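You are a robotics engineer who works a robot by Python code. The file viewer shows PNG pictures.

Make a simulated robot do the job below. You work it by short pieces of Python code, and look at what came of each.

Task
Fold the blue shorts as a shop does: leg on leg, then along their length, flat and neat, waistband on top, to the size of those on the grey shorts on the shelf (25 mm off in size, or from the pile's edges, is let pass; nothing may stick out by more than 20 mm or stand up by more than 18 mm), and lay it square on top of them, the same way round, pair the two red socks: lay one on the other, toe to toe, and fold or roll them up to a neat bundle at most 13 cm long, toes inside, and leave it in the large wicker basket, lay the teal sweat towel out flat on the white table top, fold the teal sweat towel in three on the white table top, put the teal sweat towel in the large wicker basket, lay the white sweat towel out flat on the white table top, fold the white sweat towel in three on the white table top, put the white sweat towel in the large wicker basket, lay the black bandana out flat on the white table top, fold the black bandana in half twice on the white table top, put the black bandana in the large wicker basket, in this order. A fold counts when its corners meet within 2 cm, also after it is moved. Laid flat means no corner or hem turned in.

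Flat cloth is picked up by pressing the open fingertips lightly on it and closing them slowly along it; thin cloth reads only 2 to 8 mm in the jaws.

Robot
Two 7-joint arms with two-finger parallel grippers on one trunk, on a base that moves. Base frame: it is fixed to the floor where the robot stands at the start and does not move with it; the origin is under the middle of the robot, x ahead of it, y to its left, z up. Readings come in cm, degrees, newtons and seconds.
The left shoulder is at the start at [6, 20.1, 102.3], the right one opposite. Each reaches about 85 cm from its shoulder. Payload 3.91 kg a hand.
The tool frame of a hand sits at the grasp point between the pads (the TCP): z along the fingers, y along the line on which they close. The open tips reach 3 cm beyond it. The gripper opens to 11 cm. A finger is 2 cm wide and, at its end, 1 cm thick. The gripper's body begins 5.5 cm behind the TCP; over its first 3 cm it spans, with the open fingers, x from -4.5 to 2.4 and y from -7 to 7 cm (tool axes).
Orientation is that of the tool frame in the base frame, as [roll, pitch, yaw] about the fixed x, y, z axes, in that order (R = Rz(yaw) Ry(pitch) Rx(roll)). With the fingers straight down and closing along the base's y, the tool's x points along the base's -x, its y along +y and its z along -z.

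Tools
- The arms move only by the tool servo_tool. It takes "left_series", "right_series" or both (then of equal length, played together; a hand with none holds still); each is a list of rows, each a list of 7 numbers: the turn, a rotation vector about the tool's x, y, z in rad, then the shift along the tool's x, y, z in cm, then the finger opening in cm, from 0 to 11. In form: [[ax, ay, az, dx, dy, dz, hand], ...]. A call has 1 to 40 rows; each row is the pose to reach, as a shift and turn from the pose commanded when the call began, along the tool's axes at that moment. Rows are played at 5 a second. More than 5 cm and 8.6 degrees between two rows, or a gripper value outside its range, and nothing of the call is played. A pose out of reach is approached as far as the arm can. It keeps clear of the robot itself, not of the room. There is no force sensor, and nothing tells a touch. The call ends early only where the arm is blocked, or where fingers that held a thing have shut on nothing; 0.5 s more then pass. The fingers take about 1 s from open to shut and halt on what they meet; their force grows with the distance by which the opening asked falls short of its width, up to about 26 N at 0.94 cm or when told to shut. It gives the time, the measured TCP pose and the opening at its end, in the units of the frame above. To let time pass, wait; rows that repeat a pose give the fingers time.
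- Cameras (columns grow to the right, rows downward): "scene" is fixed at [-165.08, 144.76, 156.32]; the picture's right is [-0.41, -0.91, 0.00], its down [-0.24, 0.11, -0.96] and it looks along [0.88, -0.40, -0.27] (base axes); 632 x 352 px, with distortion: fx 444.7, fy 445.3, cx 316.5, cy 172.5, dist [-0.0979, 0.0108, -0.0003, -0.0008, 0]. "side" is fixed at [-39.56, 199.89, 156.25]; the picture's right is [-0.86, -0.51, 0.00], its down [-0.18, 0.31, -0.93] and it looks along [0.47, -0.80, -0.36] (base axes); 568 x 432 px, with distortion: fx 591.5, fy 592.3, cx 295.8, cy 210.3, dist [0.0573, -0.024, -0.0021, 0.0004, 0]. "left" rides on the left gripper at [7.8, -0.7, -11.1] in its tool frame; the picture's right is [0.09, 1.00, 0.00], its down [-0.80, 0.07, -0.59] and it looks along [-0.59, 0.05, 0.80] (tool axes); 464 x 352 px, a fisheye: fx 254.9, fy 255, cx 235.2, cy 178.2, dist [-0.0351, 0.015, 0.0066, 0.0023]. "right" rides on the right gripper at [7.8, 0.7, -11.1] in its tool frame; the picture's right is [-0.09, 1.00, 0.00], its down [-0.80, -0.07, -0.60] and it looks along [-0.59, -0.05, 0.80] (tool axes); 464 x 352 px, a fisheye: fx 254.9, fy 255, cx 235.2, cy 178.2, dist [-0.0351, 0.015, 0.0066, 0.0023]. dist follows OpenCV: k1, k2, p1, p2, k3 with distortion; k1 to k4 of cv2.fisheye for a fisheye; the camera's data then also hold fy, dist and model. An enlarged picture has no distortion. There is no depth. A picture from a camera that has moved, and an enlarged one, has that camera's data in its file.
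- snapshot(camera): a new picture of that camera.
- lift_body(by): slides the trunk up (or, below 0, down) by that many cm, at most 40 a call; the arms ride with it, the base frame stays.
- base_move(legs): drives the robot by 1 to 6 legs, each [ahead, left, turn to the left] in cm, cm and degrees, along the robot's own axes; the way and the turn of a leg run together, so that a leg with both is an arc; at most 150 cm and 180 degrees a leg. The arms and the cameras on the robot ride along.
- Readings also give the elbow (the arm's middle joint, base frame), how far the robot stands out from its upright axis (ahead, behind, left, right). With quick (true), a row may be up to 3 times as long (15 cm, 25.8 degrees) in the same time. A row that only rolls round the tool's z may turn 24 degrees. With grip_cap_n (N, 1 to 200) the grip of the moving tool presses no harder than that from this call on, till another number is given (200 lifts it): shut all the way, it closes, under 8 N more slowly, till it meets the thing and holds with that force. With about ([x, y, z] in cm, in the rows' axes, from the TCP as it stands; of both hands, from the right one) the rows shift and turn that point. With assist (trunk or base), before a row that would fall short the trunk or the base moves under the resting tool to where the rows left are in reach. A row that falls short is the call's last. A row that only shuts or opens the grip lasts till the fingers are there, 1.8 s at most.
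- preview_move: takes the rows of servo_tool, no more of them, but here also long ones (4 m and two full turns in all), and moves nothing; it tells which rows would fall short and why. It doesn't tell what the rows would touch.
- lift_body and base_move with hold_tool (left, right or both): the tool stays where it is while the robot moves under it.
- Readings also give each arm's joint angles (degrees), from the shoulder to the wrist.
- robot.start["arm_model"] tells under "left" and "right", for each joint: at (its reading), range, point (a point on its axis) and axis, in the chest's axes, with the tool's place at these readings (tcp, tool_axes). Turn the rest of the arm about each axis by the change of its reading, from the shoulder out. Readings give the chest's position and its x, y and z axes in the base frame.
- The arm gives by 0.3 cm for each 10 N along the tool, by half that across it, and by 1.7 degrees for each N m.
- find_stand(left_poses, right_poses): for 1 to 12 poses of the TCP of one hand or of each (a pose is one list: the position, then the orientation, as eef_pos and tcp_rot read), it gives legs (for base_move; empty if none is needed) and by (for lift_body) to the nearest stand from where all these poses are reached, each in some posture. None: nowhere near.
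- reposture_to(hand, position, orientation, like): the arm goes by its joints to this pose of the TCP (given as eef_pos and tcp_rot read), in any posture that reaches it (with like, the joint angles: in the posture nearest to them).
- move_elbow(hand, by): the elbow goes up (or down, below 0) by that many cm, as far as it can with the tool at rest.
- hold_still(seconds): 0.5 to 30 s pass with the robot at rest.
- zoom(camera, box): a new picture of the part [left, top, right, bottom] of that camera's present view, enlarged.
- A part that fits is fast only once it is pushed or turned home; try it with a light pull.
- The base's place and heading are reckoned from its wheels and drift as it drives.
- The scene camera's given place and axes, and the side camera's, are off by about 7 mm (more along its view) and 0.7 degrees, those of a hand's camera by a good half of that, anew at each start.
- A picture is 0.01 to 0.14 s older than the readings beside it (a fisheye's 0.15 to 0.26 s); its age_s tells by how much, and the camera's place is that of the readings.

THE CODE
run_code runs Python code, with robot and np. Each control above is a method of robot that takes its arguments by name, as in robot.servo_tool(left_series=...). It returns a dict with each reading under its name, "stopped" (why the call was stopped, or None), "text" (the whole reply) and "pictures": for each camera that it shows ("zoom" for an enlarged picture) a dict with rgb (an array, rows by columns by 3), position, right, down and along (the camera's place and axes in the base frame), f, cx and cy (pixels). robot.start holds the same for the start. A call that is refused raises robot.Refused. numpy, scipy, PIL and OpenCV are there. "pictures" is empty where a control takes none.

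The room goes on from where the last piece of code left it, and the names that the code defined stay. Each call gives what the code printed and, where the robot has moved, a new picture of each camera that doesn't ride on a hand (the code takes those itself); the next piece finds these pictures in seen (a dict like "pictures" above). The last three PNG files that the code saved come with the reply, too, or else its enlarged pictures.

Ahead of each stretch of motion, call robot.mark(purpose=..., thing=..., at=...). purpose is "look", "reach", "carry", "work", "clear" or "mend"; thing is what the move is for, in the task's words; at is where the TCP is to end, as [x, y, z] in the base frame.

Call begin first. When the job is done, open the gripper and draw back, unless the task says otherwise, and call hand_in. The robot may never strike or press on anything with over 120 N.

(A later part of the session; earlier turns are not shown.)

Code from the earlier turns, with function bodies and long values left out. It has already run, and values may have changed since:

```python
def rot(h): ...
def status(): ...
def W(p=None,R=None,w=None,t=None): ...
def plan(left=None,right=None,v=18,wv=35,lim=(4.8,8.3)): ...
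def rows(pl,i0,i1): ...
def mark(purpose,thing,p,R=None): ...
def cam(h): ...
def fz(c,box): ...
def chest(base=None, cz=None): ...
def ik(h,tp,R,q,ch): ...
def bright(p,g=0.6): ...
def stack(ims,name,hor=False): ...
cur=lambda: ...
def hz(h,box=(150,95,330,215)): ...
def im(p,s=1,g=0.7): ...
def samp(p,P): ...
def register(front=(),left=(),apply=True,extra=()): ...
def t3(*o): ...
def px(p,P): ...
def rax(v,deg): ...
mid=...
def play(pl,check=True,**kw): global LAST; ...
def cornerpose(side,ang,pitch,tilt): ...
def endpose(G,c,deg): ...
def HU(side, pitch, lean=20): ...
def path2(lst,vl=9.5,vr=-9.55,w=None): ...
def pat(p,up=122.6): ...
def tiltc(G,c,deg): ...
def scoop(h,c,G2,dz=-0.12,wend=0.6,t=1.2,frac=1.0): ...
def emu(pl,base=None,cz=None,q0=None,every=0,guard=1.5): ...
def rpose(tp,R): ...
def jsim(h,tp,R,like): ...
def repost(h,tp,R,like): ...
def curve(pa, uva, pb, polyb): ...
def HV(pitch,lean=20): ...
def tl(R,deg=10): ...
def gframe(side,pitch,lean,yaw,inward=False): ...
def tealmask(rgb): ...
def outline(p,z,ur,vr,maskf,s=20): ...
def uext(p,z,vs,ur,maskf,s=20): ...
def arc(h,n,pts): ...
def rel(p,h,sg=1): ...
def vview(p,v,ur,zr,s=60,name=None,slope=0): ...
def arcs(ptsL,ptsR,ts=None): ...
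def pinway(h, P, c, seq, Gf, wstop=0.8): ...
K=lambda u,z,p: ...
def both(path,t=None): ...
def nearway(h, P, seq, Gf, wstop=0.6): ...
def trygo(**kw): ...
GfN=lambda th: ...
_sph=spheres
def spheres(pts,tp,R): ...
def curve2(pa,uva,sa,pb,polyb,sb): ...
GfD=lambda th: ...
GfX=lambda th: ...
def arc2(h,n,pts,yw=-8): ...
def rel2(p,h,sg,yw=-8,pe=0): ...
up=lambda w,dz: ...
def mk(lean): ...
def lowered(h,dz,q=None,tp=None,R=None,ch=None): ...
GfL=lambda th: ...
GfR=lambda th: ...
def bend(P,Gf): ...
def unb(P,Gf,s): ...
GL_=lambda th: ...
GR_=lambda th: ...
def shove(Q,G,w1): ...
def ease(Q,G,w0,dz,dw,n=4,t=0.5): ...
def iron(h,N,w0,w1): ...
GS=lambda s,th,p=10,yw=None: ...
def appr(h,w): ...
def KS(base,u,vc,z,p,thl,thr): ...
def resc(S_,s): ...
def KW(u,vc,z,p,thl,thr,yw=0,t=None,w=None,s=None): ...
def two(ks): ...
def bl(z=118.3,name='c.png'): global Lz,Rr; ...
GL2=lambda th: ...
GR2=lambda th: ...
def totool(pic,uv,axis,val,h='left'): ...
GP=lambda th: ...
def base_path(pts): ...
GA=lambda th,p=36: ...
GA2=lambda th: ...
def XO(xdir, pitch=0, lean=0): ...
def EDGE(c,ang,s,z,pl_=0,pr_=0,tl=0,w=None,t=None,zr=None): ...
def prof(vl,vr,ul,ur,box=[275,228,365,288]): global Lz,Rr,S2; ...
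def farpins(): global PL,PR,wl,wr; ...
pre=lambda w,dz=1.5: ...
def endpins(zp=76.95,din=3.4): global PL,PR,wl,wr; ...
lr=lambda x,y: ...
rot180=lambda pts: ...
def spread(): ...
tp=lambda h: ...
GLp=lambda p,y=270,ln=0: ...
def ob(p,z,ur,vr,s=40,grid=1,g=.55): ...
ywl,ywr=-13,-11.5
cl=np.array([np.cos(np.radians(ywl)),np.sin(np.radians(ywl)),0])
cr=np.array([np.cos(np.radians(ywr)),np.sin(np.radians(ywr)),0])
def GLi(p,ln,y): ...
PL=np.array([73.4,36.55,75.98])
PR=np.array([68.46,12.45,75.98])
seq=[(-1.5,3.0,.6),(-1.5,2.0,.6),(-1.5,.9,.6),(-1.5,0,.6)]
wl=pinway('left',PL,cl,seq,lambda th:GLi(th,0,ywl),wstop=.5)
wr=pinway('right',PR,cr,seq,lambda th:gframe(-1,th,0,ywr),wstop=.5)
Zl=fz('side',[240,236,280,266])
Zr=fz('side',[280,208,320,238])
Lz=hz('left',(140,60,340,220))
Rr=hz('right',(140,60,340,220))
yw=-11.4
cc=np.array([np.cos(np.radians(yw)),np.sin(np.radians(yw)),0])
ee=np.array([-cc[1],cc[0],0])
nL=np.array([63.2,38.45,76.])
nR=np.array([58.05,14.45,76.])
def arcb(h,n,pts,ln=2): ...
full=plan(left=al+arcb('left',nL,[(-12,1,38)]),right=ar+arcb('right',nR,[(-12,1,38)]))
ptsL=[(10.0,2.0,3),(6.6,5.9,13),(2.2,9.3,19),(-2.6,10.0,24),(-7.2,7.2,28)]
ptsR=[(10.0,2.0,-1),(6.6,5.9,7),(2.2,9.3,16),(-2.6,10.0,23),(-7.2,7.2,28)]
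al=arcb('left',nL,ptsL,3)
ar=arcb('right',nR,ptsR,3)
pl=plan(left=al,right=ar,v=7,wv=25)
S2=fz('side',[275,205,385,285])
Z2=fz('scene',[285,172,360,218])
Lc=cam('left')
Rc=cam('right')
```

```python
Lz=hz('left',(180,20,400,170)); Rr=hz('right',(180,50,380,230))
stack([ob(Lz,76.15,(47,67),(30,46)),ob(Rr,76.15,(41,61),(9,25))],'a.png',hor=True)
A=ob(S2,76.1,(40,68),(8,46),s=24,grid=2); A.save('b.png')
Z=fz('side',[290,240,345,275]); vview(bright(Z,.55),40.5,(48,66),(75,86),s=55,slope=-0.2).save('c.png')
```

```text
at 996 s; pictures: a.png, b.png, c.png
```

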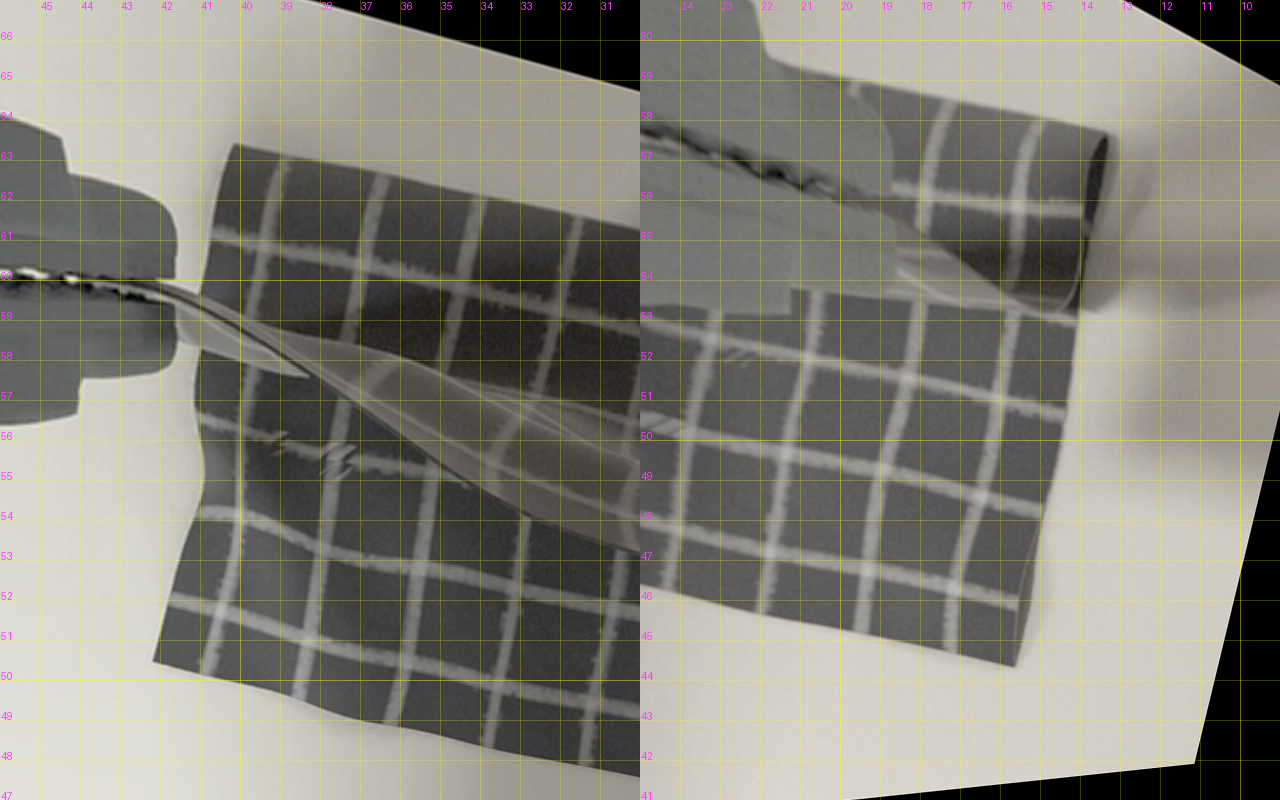

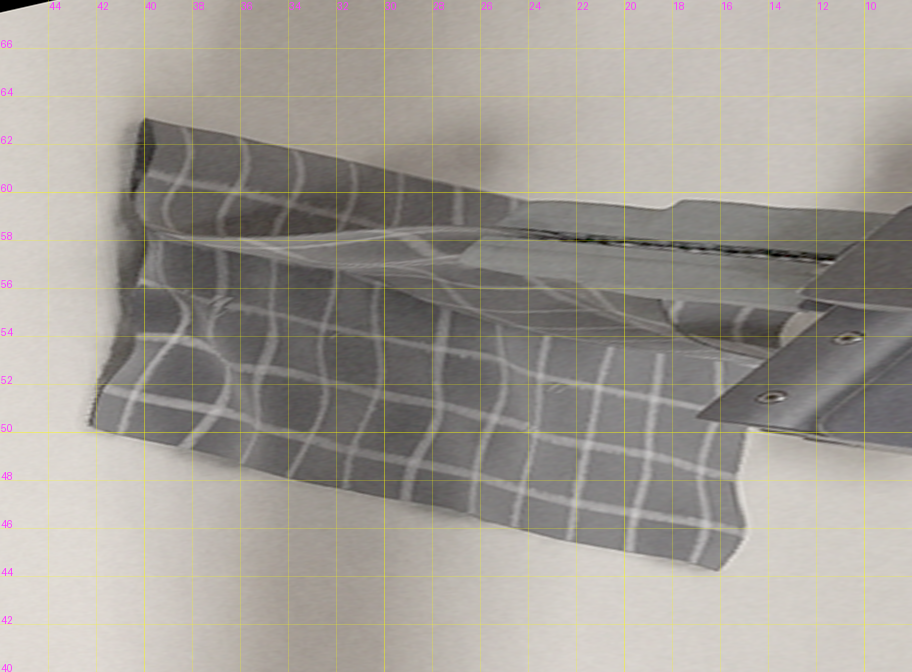

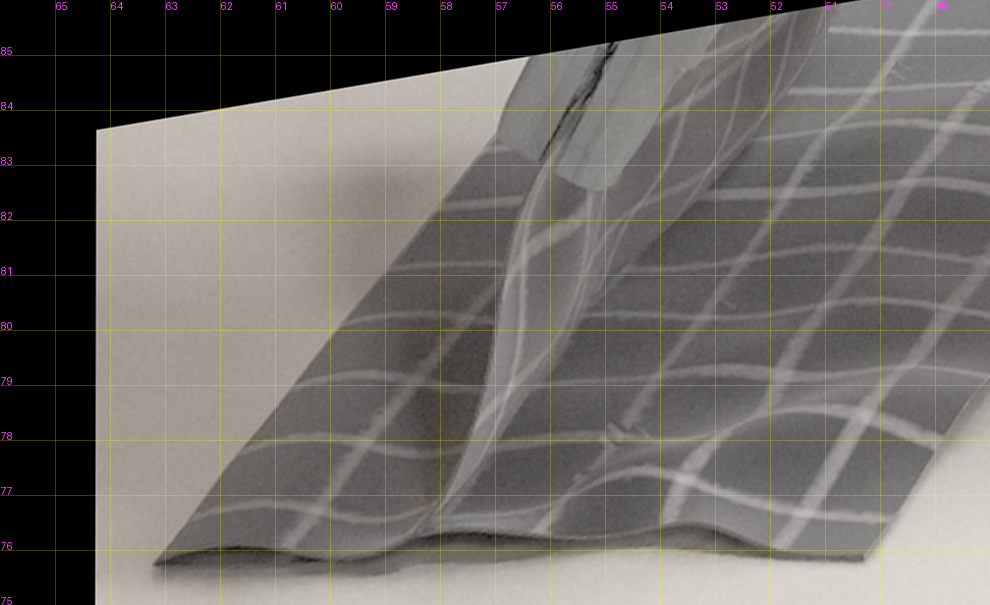

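```python
eL=np.array([51.7,40.75,77.6]); eR=np.array([46.05,16.3,77.4])
def land(h,e,ps=(30,32,33),ln=3):
    return [W(e+d*cc+[0,0,z],GLi(p,ln,yw) if h=='left' else gframe(-1,p,ln,yw),t=t) for (d,z,t),p in zip([(2.1,3.5,.7),(.65,1.4,.6),(0,0,.6)],ps)]
al=land('left',eL); ar=land('right',eR)
pl=plan(left=al,right=ar,v=7,wv=25); emu(pl)
mark('work','black bandana',al[-1]['p'],al[-1]['R'])
play(pl); status()
S2=fz('side',[275,205,385,285]); Z2=fz('scene',[285,172,360,218])
Lz=hz('left',(150,40,370,200)); Rr=hz('right',(150,40,370,200))
stack([im(S2,1.3,.55),im(Z2,1.3,.55)],'a.png',hor=True); stack([im(Lz,1.6,.55),im(Rr,1.6,.55)],'b.png',hor=True)
stack([ob(Lz,76.2,(47,67),(30,46)),ob(Rr,76.2,(41,61),(9,25))],'c.png',hor=True)
```

```text
left rows 12 q [-31.  51. -48. 131. -45. -35. 125.] elbow [ 36.  36. 127.] wrist [39. 44. 97.] err 0.05 {'table': 5.4}
right rows 12 q [ -16.   55.   19.  132. -118.   56.   59.] elbow [ 40.   2. 123.] wrist [33. 18. 97.] err 0.05 {'table': 5.3}
arm-arm 8.0
t 998.5 base [ 7.11 21.26] -0.5 chest z 102.36
  left tip [51.84 40.75 77.59] dev [ 0.14 -0.   -0.01] 0.15 w 0.17 elbow [ 35.44  36.01 127.1 ] q [-31.5, 50.8, -48.5, 131.5, -44.5, -34.9, 125.3]
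  right tip [46.04 16.28 77.37] dev [-0.01 -0.02 -0.03] 0.21 w 0.16 elbow [ 39.84   1.18 122.8 ] q [-14.6, 55.3, 20.4, 132.3, -118.0, 57.1, 58.3]
at 999 s; pictures: scene, side, a.png, b.png, c.png
```

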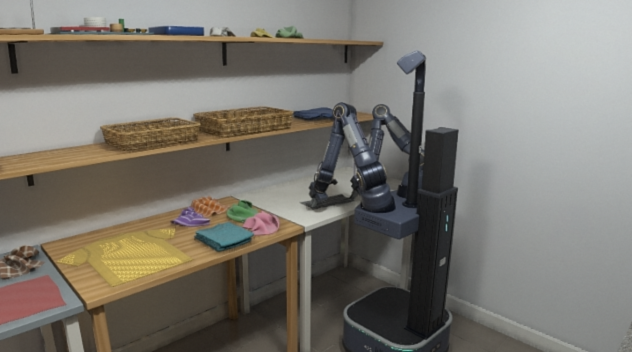

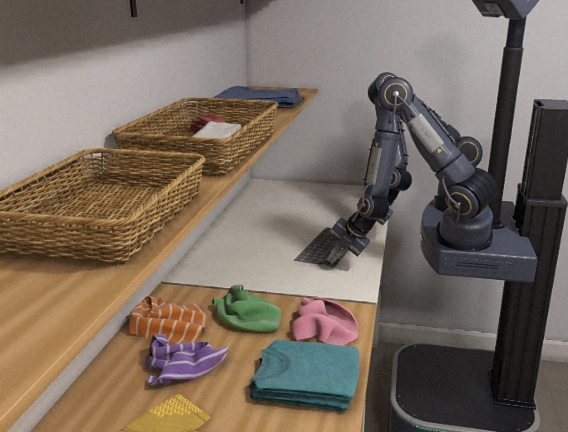

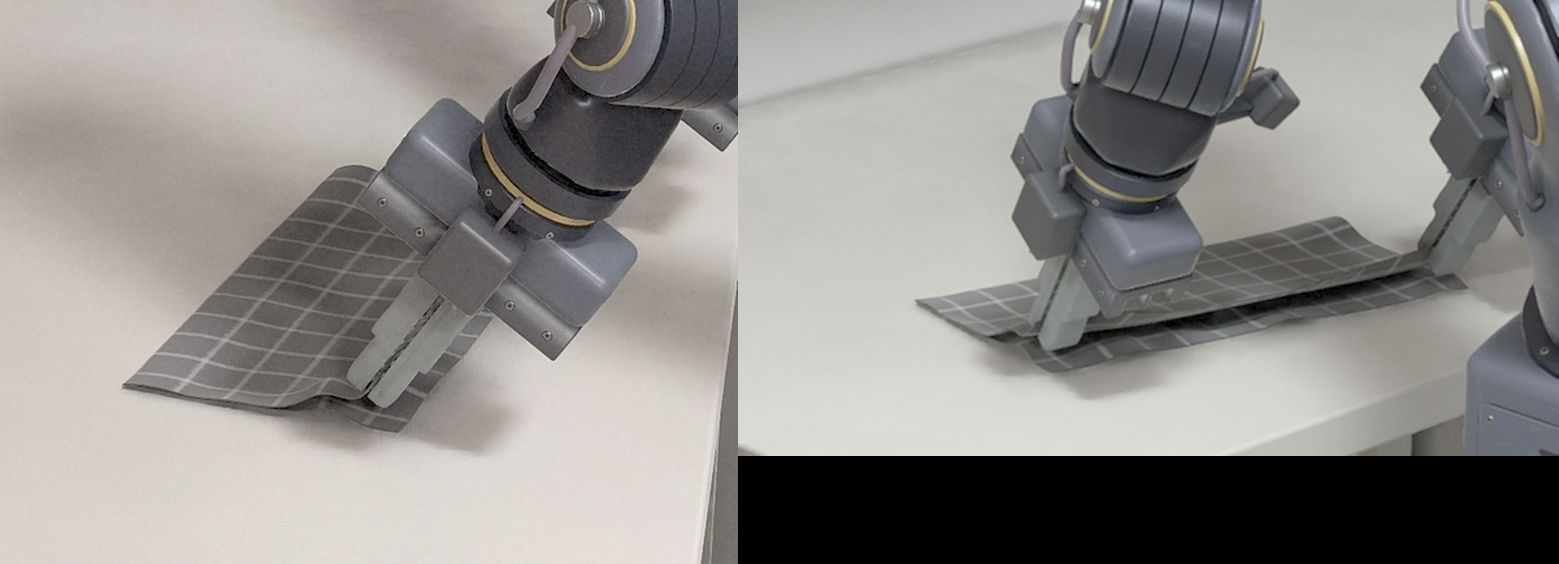

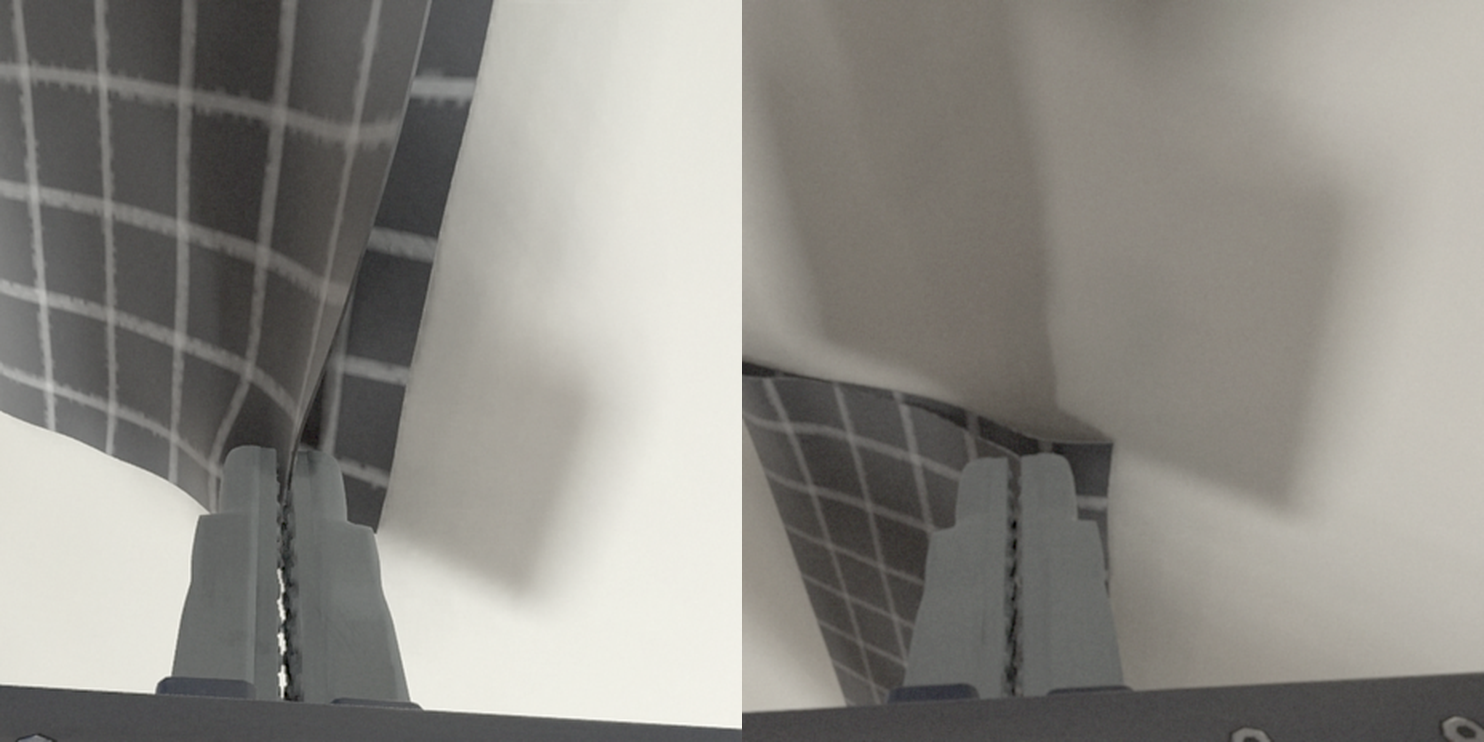

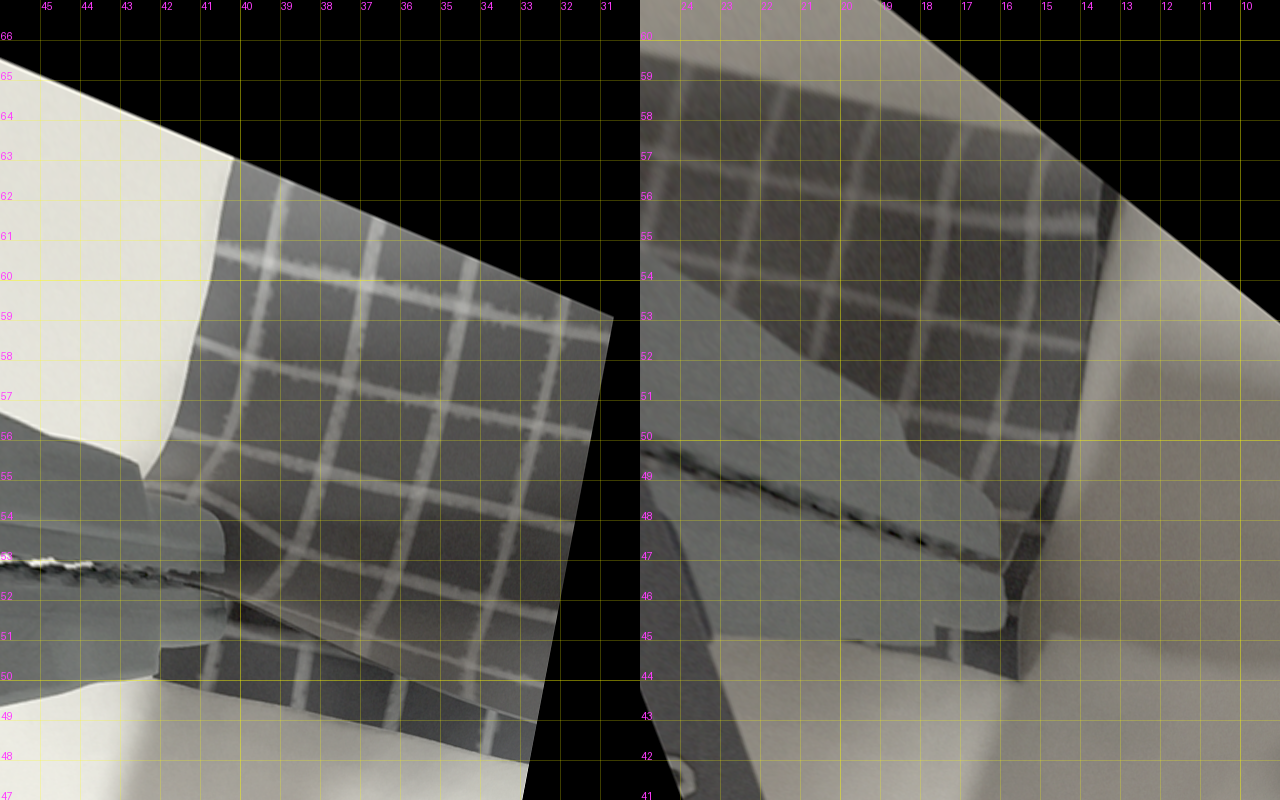

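```python
def relb(h,p,ln=3):
    G=lambda a:GLi(a,ln,yw) if h=='left' else gframe(-1,a,ln,yw)
    return [W(p+0.1*cc+[0,0,0.55],G(32),2.4,.8),W(p-1.9*cc+[0,0,0.7],G(26),3.3,.7),W(p-1.2*cc+[0,0,4.2],G(14),4.5,.7)]
al=relb('left',eL); ar=relb('right',eR)
pl=plan(left=al,right=ar,v=9,wv=25); emu(pl)
mark('clear','black bandana',al[-1]['p'],al[-1]['R'])
play(pl); status()
S2=fz('side',[275,205,385,285]); Z2=fz('scene',[285,178,355,216])
Lz=hz('left',(110,0,380,200)); Rr=hz('right',(110,40,380,240))
stack([im(S2,1.3,.55),im(Z2,1.3,.55)],'a.png',hor=True); stack([im(Lz,1.6,.55),im(Rr,1.6,.55)],'b.png',hor=True)
stack([ob(Lz,76.25,(47,67),(30,46)),ob(Rr,76.25,(41,61),(9,25))],'c.png',hor=True)
```

```text
left rows 13 q [ 13.  29.  13. 121. -53.  25. 122.] elbow [ 29.  55. 129.] wrist [ 45.  43. 105.] err 0.04 {'table': 5.5}
right rows 13 q [ -7.  42.  28. 125. -78.  43.  17.] elbow [ 35.  -5. 127.] wrist [ 39.  16. 104.] err 0.04 {'table': 5.4}
arm-arm 8.5
t 1001.9 base [ 7.1  21.26] -0.5 chest z 102.38
  left tip [50.65 41.01 81.79] dev [ 0.13  0.03 -0.01] 0.31 w 4.49 elbow [ 29.32  55.22 128.8 ] q [13.2, 29.2, 13.7, 121.2, -53.7, 25.2, 122.5]
  right tip [44.85 16.62 81.64] dev [-0.02  0.08  0.04] 0.12 w 4.42 elbow [ 35.44  -5.01 126.8 ] q [-6.3, 42.1, 28.4, 124.9, -77.7, 43.9, 16.9]
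at 1002 s; pictures: scene, side, a.png, b.png, c.png
```

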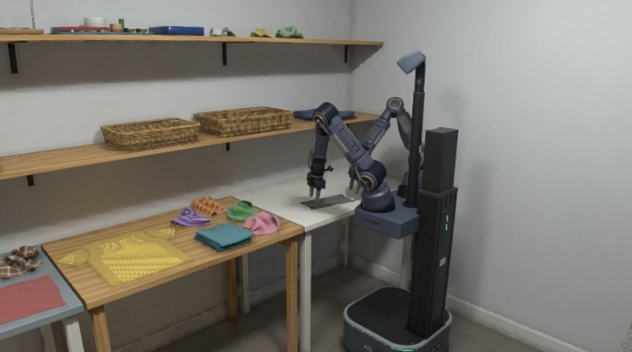

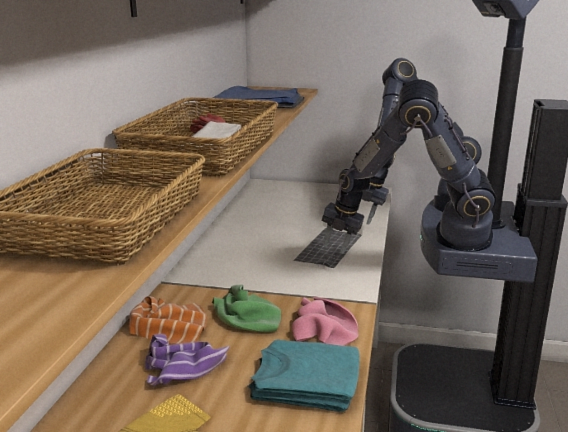

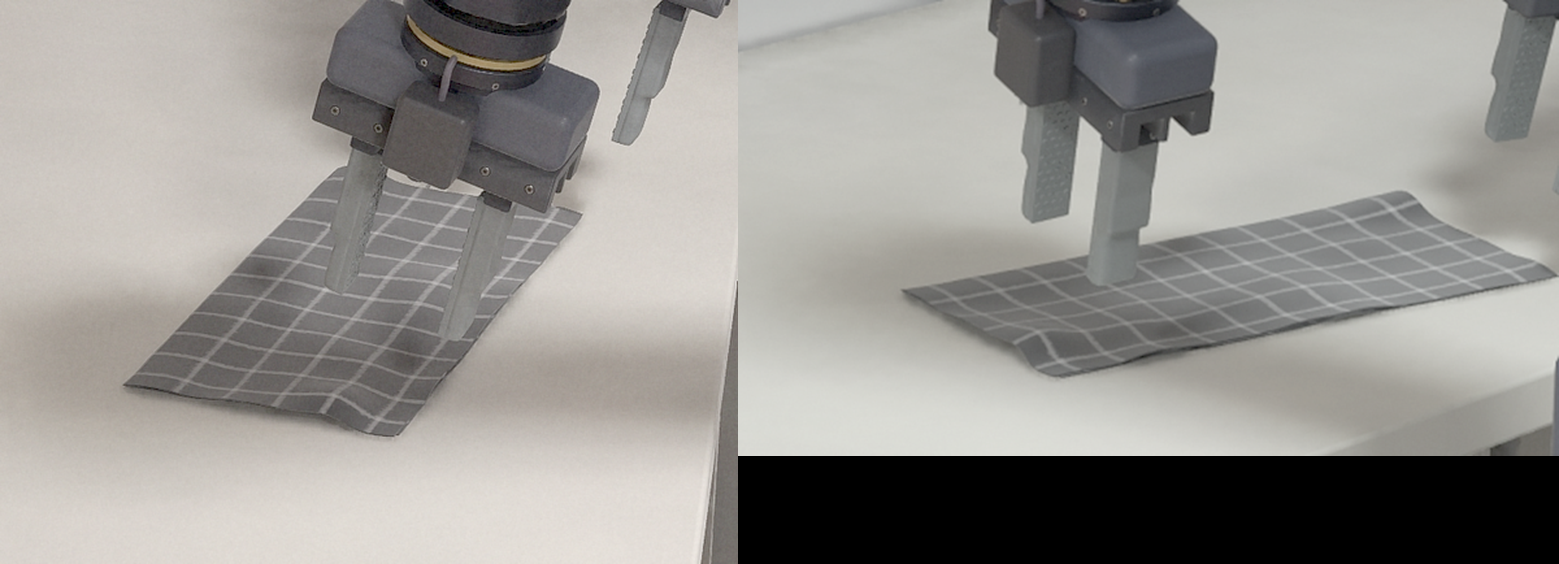

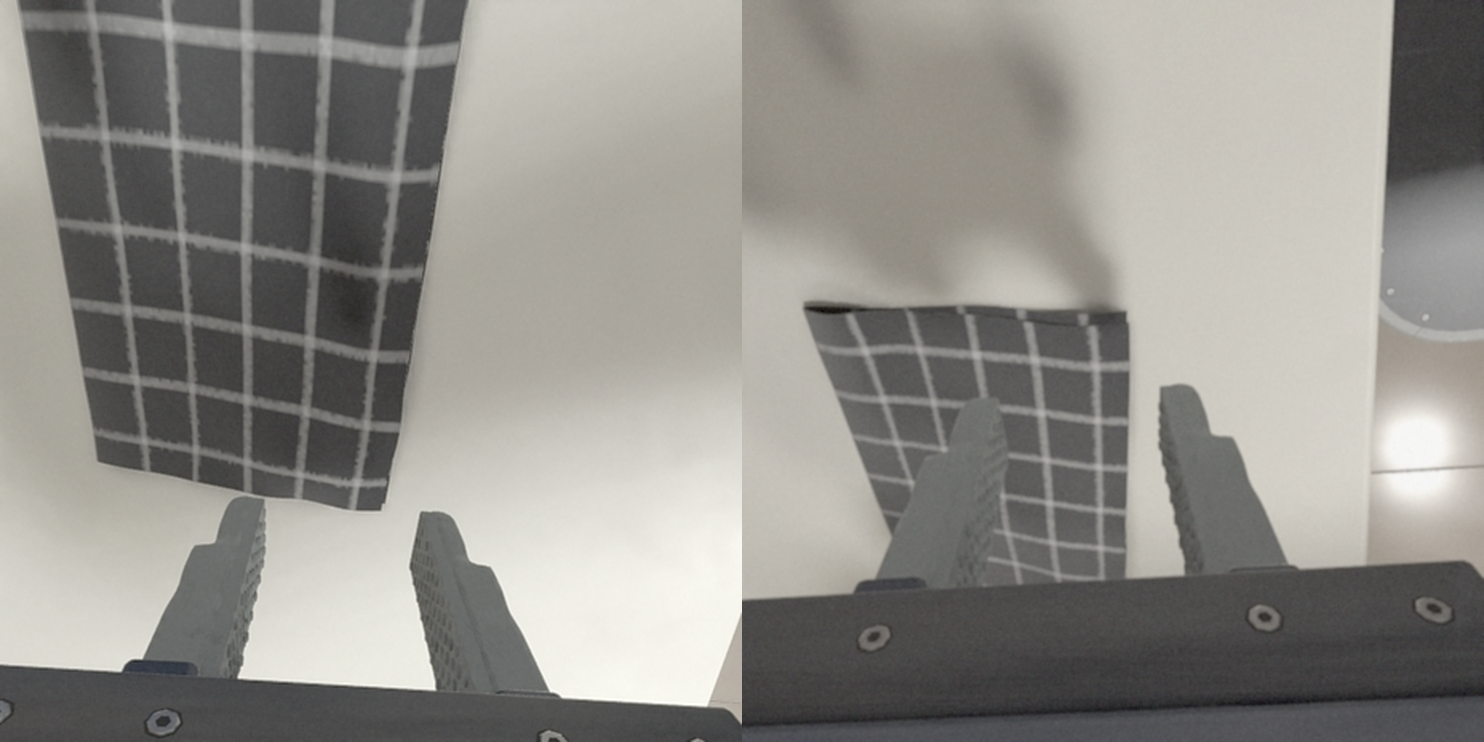

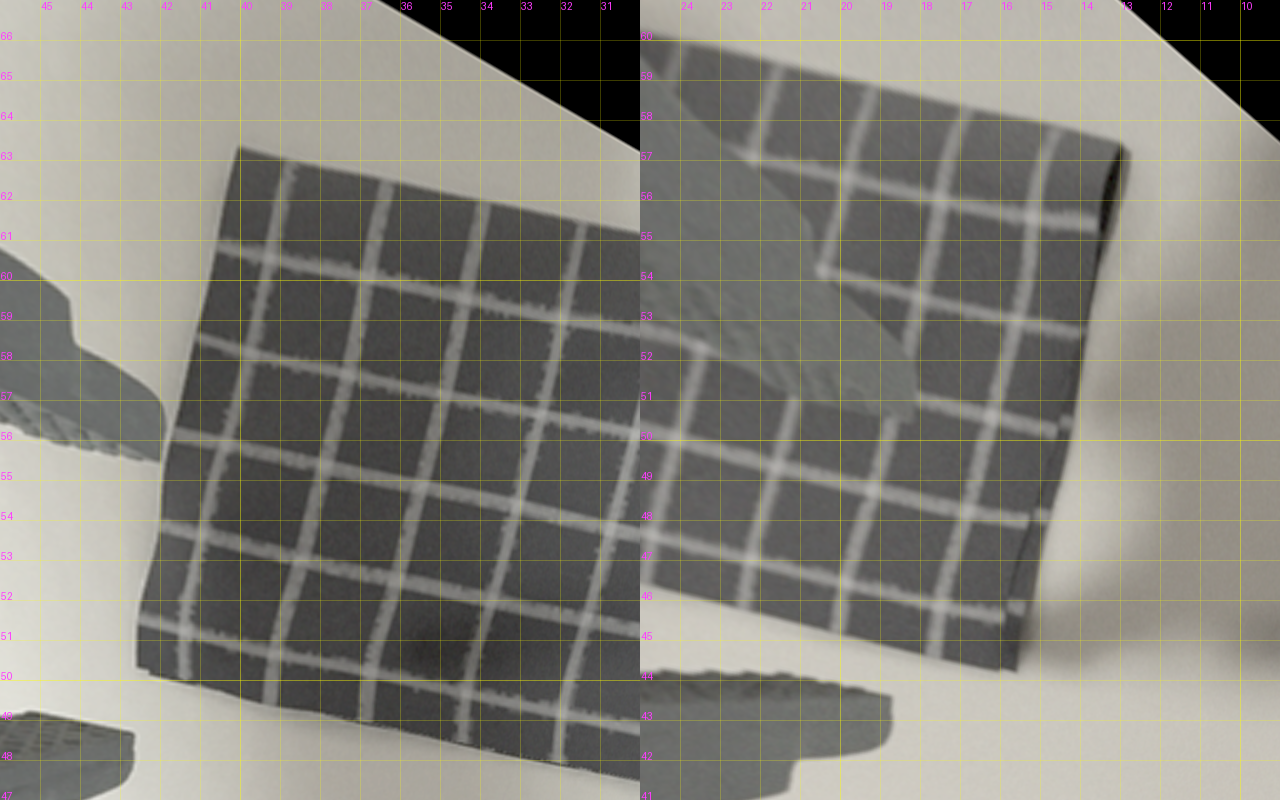

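```python
def GF(h,lam,phi,y=None):
    y=yw if y is None else y
    return XO(y,-lam,-phi) if h=='right' else XO(y+180,-lam,phi)
EN=np.array([50.25,42.45,0]); EF=np.array([63.3,40.05,0])
Pn=EN+1.1*cc-3.0*ee+[0,0,76.2]; Pf=EF-1.2*cc-3.0*ee+[0,0,76.2]; print(Pn,Pf,np.linalg.norm(Pn-Pf))
for lamn,lamf in((3,3),(6,3),(6,6),(10,3)):
    wn=pinway('left',Pn,ee,[(-3,4.1,.8)],lambda th:GF('left',lamn,th)); wf=pinway('right',Pf,ee,[(-3,4.1,.8)],lambda th:GF('right',lamf,th))
    pl=plan(left=[W((50.5,41.5,81),mid(rot('left'),wn[0]['R'],.6)),pre(wn[0],2.5),wn[0]],right=[W((58,24,81),mid(rot('right'),wf[0]['R'],.6)),pre(wf[0],2.5),wf[0]])
    print(lamn,lamf); emu(pl,guard=None)
    print(robot.preview_move(**rows(pl,0,len(pl['left'][0])))['text'][:600])
```

```text
[50.74 39.29 76.2 ] [61.53 37.35 76.2 ] 10.969260884383798
3 3
left rows 20 q [ 28.  46.  31. 111. -64.  44.  37.] elbow [ 35.  60. 120.] wrist [ 50.  43. 100.] err 0.03 {'table': 7.9}
right rows 20 q [ -28.   97.   43.   22.  -61.   86. -121.] elbow [ 43.  17. 104.] wrist [ 63.  40. 100.] err 0.04 {'shelf': 5.6, 'table': 7.9}
arm-arm -3.1
every row is in reach
6 3
left rows 20 q [ 27.  45.  30. 113. -67.  39.  40.] elbow [ 34.  60. 121.] wrist [49. 43. 99.] err 0.03 {'table': 7.9}
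right rows 20 q [ -28.   97.   43.   22.  -61.   86. -121.] elbow [ 43.  17. 104.] wrist [ 63.  40. 100.] err 0.04 {'shelf': 5.6, 'table': 7.9}
arm-arm -2.2
every row is in reach
6 6
left rows 20 q [ 27.  45.  30. 113. -67.  39.  40.] elbow [ 34.  60. 121.] wrist [49. 43. 99.] err 0.03 {'table': 7.9}
right rows 20 q [ -30.  100.   45.   13.  -59.   90. -126.] elbow [ 42.  19. 103.] wrist [65. 40. 99.] err 0.03 {'shelf': 5.2, 'table': 7.9}
arm-arm -1.3
every row is in reach
10 3
left rows 20 q [ 26.  43.  27. 116. -72.  33.  45.] elbow [ 34.  60. 122.] wrist [47. 43. 99.] err 0.02 {'table': 7.9}
right rows 20 q [ -28.   97.   43.   22.  -61.   86. -121.] elbow [ 43.  17. 104.] wrist [ 63.  40. 100.] err 0.04 {'shelf': 5.6, 'table': 7.9}
arm-arm -1.0
every row is in reach
at 1002 s; pictures: scene, side
```

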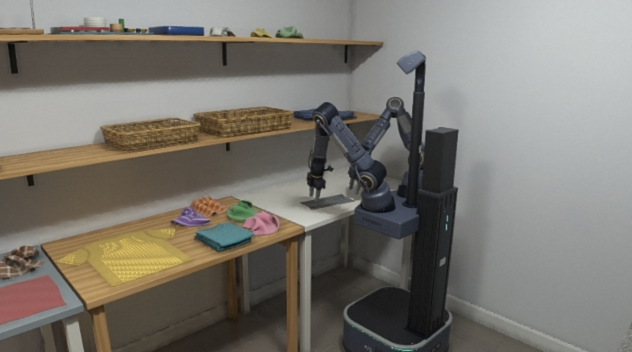

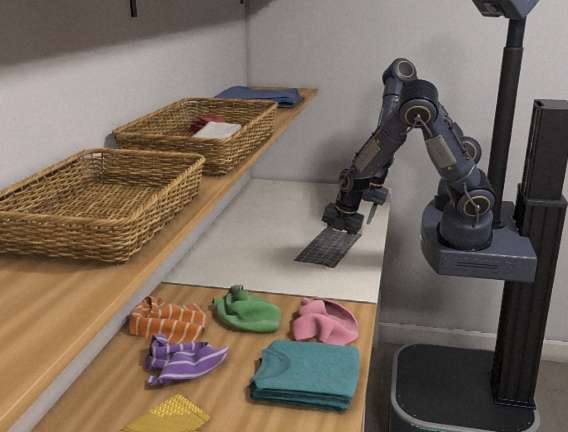

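```python
def pairclear(tl,Rl,tr,Rr_,base=None,ql=None,qr=None,n=4):
    ch=chest(base,None); o={}
    for h,t_,R,q in(('left',tl,Rl,ql),('right',tr,Rr_,qr)):
        q,e,pts=ik(h,t_,R,np.array(q,float),ch); o[h]=spheres(pts,t_,R)
    a_,b_=o['left'],o['right']; D=np.linalg.norm(a_[:,None,:3]-b_[None,:,:3],axis=2)-a_[:,None,3]-b_[None,:,3]
    for k in np.argsort(D.ravel())[:n]:
        i,j=np.unravel_index(k,D.shape); print('   ',round(D[i,j],1),i,a_[i],j,b_[j])
for lamn,lamf in((3,3),(6,6)):
    wn=pinway('left',Pn,ee,[(-3,4.1,.8)],lambda th:GF('left',lamn,th)); wf=pinway('right',Pf,ee,[(-3,4.1,.8)],lambda th:GF('right',lamf,th))
    print(lamn,lamf); pairclear(wn[0]['p'],wn[0]['R'],wf[0]['p'],wf[0]['R'],ql=[28,46,31,111,-64,44,37],qr=[-28,97,43,22,-61,86,-121],n=8)
Z=fz('side',[300,150,400,245]); im(Z,1.6,.6).save('a.png')
Z2=fz('scene',[295,140,375,205]); im(Z2,1.6,.6).save('b.png')
```

```text
3 3
    -3.1 20 [55.36 41.34 92.81  2.9 ] 20 [58.06 41.03 92.81  2.9 ]
    0.5 15 [50.4  42.41 94.04  4.5 ] 20 [58.06 41.03 92.81  2.9 ]
    0.5 20 [55.36 41.34 92.81  2.9 ] 15 [63.04 40.09 94.04  4.5 ]
    0.6 14 [50.17 42.75 99.53  5.5 ] 12 [ 57.47  33.77 100.78   5.5 ]
    0.8 14 [50.17 42.75 99.53  5.5 ] 13 [ 60.44  37.04 100.16   5.5 ]
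    1.5 20 [55.36 41.34 92.81  2.9 ] 13 [ 60.44  37.04 100.16   5.5 ]
    2.1 14 [50.17 42.75 99.53  5.5 ] 20 [58.06 41.03 92.81  2.9 ]
    2.1 20 [55.36 41.34 92.81  2.9 ] 14 [63.4  40.31 99.53  5.5 ]
6 6
    -1.3 20 [54.5  41.53 93.    2.9 ] 20 [58.93 40.86 93.    2.9 ]
    1.8 14 [48.97 42.99 99.43  5.5 ] 12 [ 58.08  34.   100.34   5.5 ]
    2.3 15 [49.48 42.59 93.97  4.5 ] 20 [58.93 40.86 93.    2.9 ]
    2.3 20 [54.5  41.53 93.    2.9 ] 15 [63.96 39.9  93.97  4.5 ]
    2.3 20 [54.5  41.53 93.    2.9 ] 13 [61.33 37.02 99.89  5.5 ]
    2.4 14 [48.97 42.99 99.43  5.5 ] 11 [ 54.83  30.98 100.79   5.5 ]
    2.7 20 [54.5  41.53 93.    2.9 ] 12 [ 58.08  34.   100.34   5.5 ]
    2.7 14 [48.97 42.99 99.43  5.5 ] 13 [61.33 37.02 99.89  5.5 ]
at 1002 s; pictures: a.png, b.png
```

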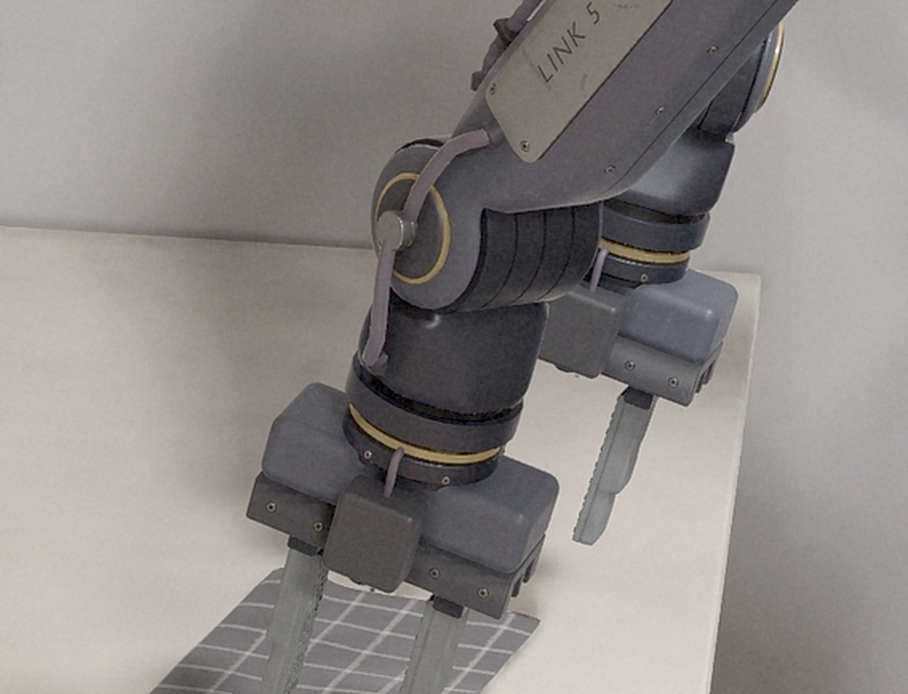

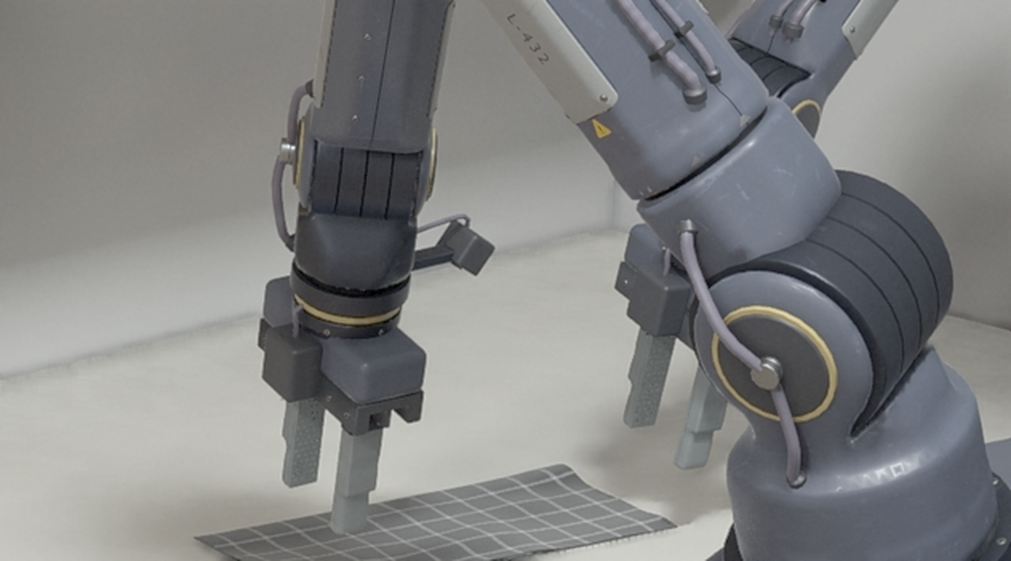

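```python
for lam,dd in((4,0),(4,1),(4,2),(4,3),(4,5),(0,0)):
    wn=pinway('left',Pn+dd*cc,ee,[(-3,4.1,.8)],lambda th:GF('left',lam,th)); wf=pinway('right',Pf,ee,[(-3,4.1,.8)],lambda th:GF('right',lam,th))
    pl=plan(left=[W((50.5,41.5,81),mid(rot('left'),wn[0]['R'],.6)),pre(wn[0],2.5),wn[0]],right=[W((58,24,81),mid(rot('right'),wf[0]['R'],.6)),pre(wf[0],2.5),wf[0]])
    print(lam,dd,robot.preview_move(**rows(pl,0,len(pl['left'][0])))['text'][:500])
```

```text
4 0 every row is in reach
4 1 every row is in reach
4 2 every row is in reach
4 3 every row is in reach
4 5 every row is in reach
0 0 every row is in reach
at 1002 s; pictures: scene, side
```

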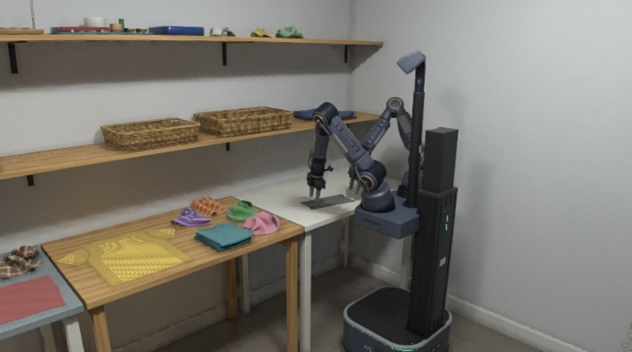

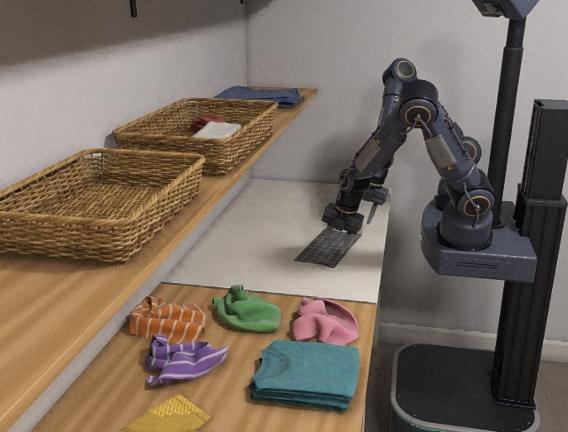

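```python
def spheres(pts,tp,R):
    s=_sph(pts,tp,R); tcp=np.array(tp)-3*R[:,2]
    return np.r_[s,[[*(tcp+R@np.array([-2.6,0,-7.3])),2.4]],[[*(tcp+R@np.array([-2.2,0,-12])),2.6]]]
LN,LF=6,4.5
Pn=EN+1.05*cc-3.0*ee+[0,0,76.25]; Pf=EF-1.1*cc-3.0*ee+[0,0,76.2]
wn=pinway('left',Pn,ee,[(-4,4.1,.8)],lambda th:GF('left',LN,th)); wf=pinway('right',Pf,ee,[(-3,4.1,.8)],lambda th:GF('right',LF,th))
hn=W(wn[0]['p']+[-0.6,0.2,2.3],GF('left',LN+3,-4),4.1); hf=W(wf[0]['p']+[0,0,2.3],wf[0]['R'],4.1)
plh=plan(left=[W((49.6,41.8,80.5),mid(rot('left'),hn['R'],.45)),W((49.8,41.8,79.5),mid(rot('left'),hn['R'],.85)),hn],right=[W((55,20,81.5),mid(rot('right'),wf[0]['R'],.45)),W((61.3,31,80.3),mid(rot('right'),wf[0]['R'],.85)),hf],v=14)
q=emu(plh,guard=None,every=4)
pairclear(wn[0]['p'],wn[0]['R'],wf[0]['p'],wf[0]['R'],ql=q['left'],qr=q['right'])
# whole fold
mN=(EN+np.array([44.2,15.7,0]))/2+1.05*cc+[0,0,76]; mF=(EF+np.array([57.3,12.9,0]))/2-1.1*cc+[0,0,76]; print(mN,mF)
pts=[(10.0,2.2,1,6,5),(6.6,6.0,7,7,6),(2.2,9.2,13,8,7),(-2.6,9.8,19,8,8),(-7.2,7.2,24,8,8),(-11.8,1.6,28,8,8)]
A_=[W(mN+d*ee+[0,0,z],GF('left',a,p)) for d,z,p,a,b in pts]; B_=[W(mF+d*ee+[0,0,z],GF('right',b,p)) for d,z,p,a,b in pts]
ql,qr=q['left'],q['right']
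for a,b in zip(A_,B_):
    ch=chest(None,None); ql=ik('left',a['p'],a['R'],ql,ch)[0]; qr=ik('right',b['p'],b['R'],qr,ch)[0]; print(ql.round(0),qr.round(0)); pairclear(a['p'],a['R'],b['p'],b['R'],ql=ql,qr=qr,n=1)
```

```text
0 [50.44 41.06 81.72] [ 14.  29.  15. 121. -54.  26. 120.] [ 29.  55. 129.] 0.0
   4 [49.74 41.67 80.94] [ 21.  31.  20. 121. -56.  27.  97.] [ 29.  57. 128.] 0.0
   8 [49.62 41.8  80.19] [ 26.  33.  26. 120. -59.  31.  72.] [ 30.  59. 126.] 0.0
   12 [49.82 41.8  79.45] [ 29.  36.  30. 119. -62.  34.  49.] [ 31.  60. 125.] 0.0
   16 [50.49 41.51 78.41] [ 29.  39.  31. 117. -65.  36.  39.] [ 32.  60. 123.] 0.0
left rows 17 q [ 29.  39.  31. 117. -65.  36.  39.] elbow [ 32.  60. 123.] wrist [ 47.  44. 102.] err 0.02 {}
   0 [45.52 16.55 81.6 ] [ -5.  43.  29. 123. -77.  44.  12.] [ 36.  -5. 126.] 0.0
   4 [51.82 18.2  81.56] [  2.  50.  35. 107. -67.  50. -31.] [ 39.  -7. 122.] 0.0
   8 [57.48 22.51 81.31] [  0.  63.  40.  85. -61.  64. -68.] [ 43.  -4. 117.] 0.0
   12 [61.38 31.49 80.22] [ -13.   80.   43.   54.  -60.   79. -101.] [ 45.   6. 110.] 0.0
   16 [62.03 39.33 78.39] [ -30.   96.   44.   18.  -60.   90. -123.] [ 42.  18. 105.] 0.0
right rows 17 q [ -30.   96.   44.   18.  -60.   90. -123.] elbow [ 42.  18. 105.] wrist [ 64.  40. 102.] err 0.02 {'shelf': 4.8}
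arm-arm 3.7
    2.1 14 [49.   43.4  99.42  5.5 ] 12 [ 57.84  33.85 100.57   5.5 ]
    2.6 14 [49.   43.4  99.42  5.5 ] 13 [ 60.95  37.   100.03   5.5 ]
    3.0 20 [52.71 41.73 86.6   2.4 ] 20 [60.39 40.22 86.55  2.4 ]
    3.0 14 [49.   43.4  99.42  5.5 ] 11 [ 54.74  30.7  101.11   5.5 ]
[48.25 28.87 76.  ] [59.22 26.69 76.  ]
[ 19.  42.  29. 116. -68.  42.  49.] [ -19.   88.   45.   41.  -60.   81. -116.]
    3.2 20 [51.67 38.19 88.71  2.4 ] 20 [59.5  36.65 88.69  2.4 ]
[  9.  40.  30. 117. -67.  50.  57.] [ -10.   79.   48.   57.  -58.   76. -114.]
    3.5 20 [50.6  33.82 92.46  2.4 ] 20 [58.79 32.2  92.44  2.4 ]
[ -2.  40.  31. 115. -65.  60.  65.] [   0.   71.   52.   69.  -56.   72. -115.]
    3.9 20 [49.34 28.47 95.49  2.4 ] 20 [57.89 26.79 95.47  2.4 ]
[-13.  47.  31. 110. -65.  69.  72.] [  12.   66.   56.   80.  -54.   67. -118.]
    4.1 20 [48.18 22.72 95.79  2.4 ] 20 [56.91 21.   95.79  2.4 ]
[-22.  57.  28. 103. -66.  74.  78.] [  23.   66.   57.   88.  -54.   60. -123.]
    4.1 20 [47.1  17.37 92.85  2.4 ] 20 [55.83 15.65 92.85  2.4 ]
[-29.  70.  25.  95. -69.  76.  84.] [  34.   70.   56.   92.  -57.   54. -131.]
    4.1 20 [46.06 12.21 86.93  2.4 ] 20 [54.79 10.49 86.93  2.4 ]
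at 1002 s; pictures: none, as the robot has not moved
```

```python
mark('reach','black bandana',hn['p'],hn['R'])
try: play(plh)
except RuntimeError as e: print(e)
status()
S2=fz('side',[270,160,390,280]); Z2=fz('scene',[280,145,365,215])
Lz=hz('left',(110,40,380,240)); Rr=hz('right',(110,40,380,240))
stack([im(S2,1.4,.6),im(Z2,1.4,.6)],'a.png',hor=True); stack([im(Lz,1.6,.55),im(Rr,1.6,.55)],'b.png',hor=True)
stack([ob(Lz,76.3,(46,60),(33,47)),ob(Rr,76.3,(53,67),(33,47))],'c.png',hor=True)
```

```text
t 1006.5 base [ 7.11 21.26] -0.5 chest z 102.46
  left tip [50.58 41.59 78.36] dev [ 0.09  0.09 -0.04] 0.1 w 4.19 elbow [ 32.02  60.16 123.5 ] q [28.8, 39.3, 30.6, 117.1, -65.1, 35.9, 39.0]
  right tip [62.14 39.3  78.39] dev [ 0.11 -0.03  0.  ] 0.22 w 4.1 elbow [ 42.44  17.63 105.2 ] q [-29.1, 95.3, 41.6, 20.2, -57.3, 88.9, -122.4]
at 1006 s; pictures: scene, side, a.png, b.png, c.png
```

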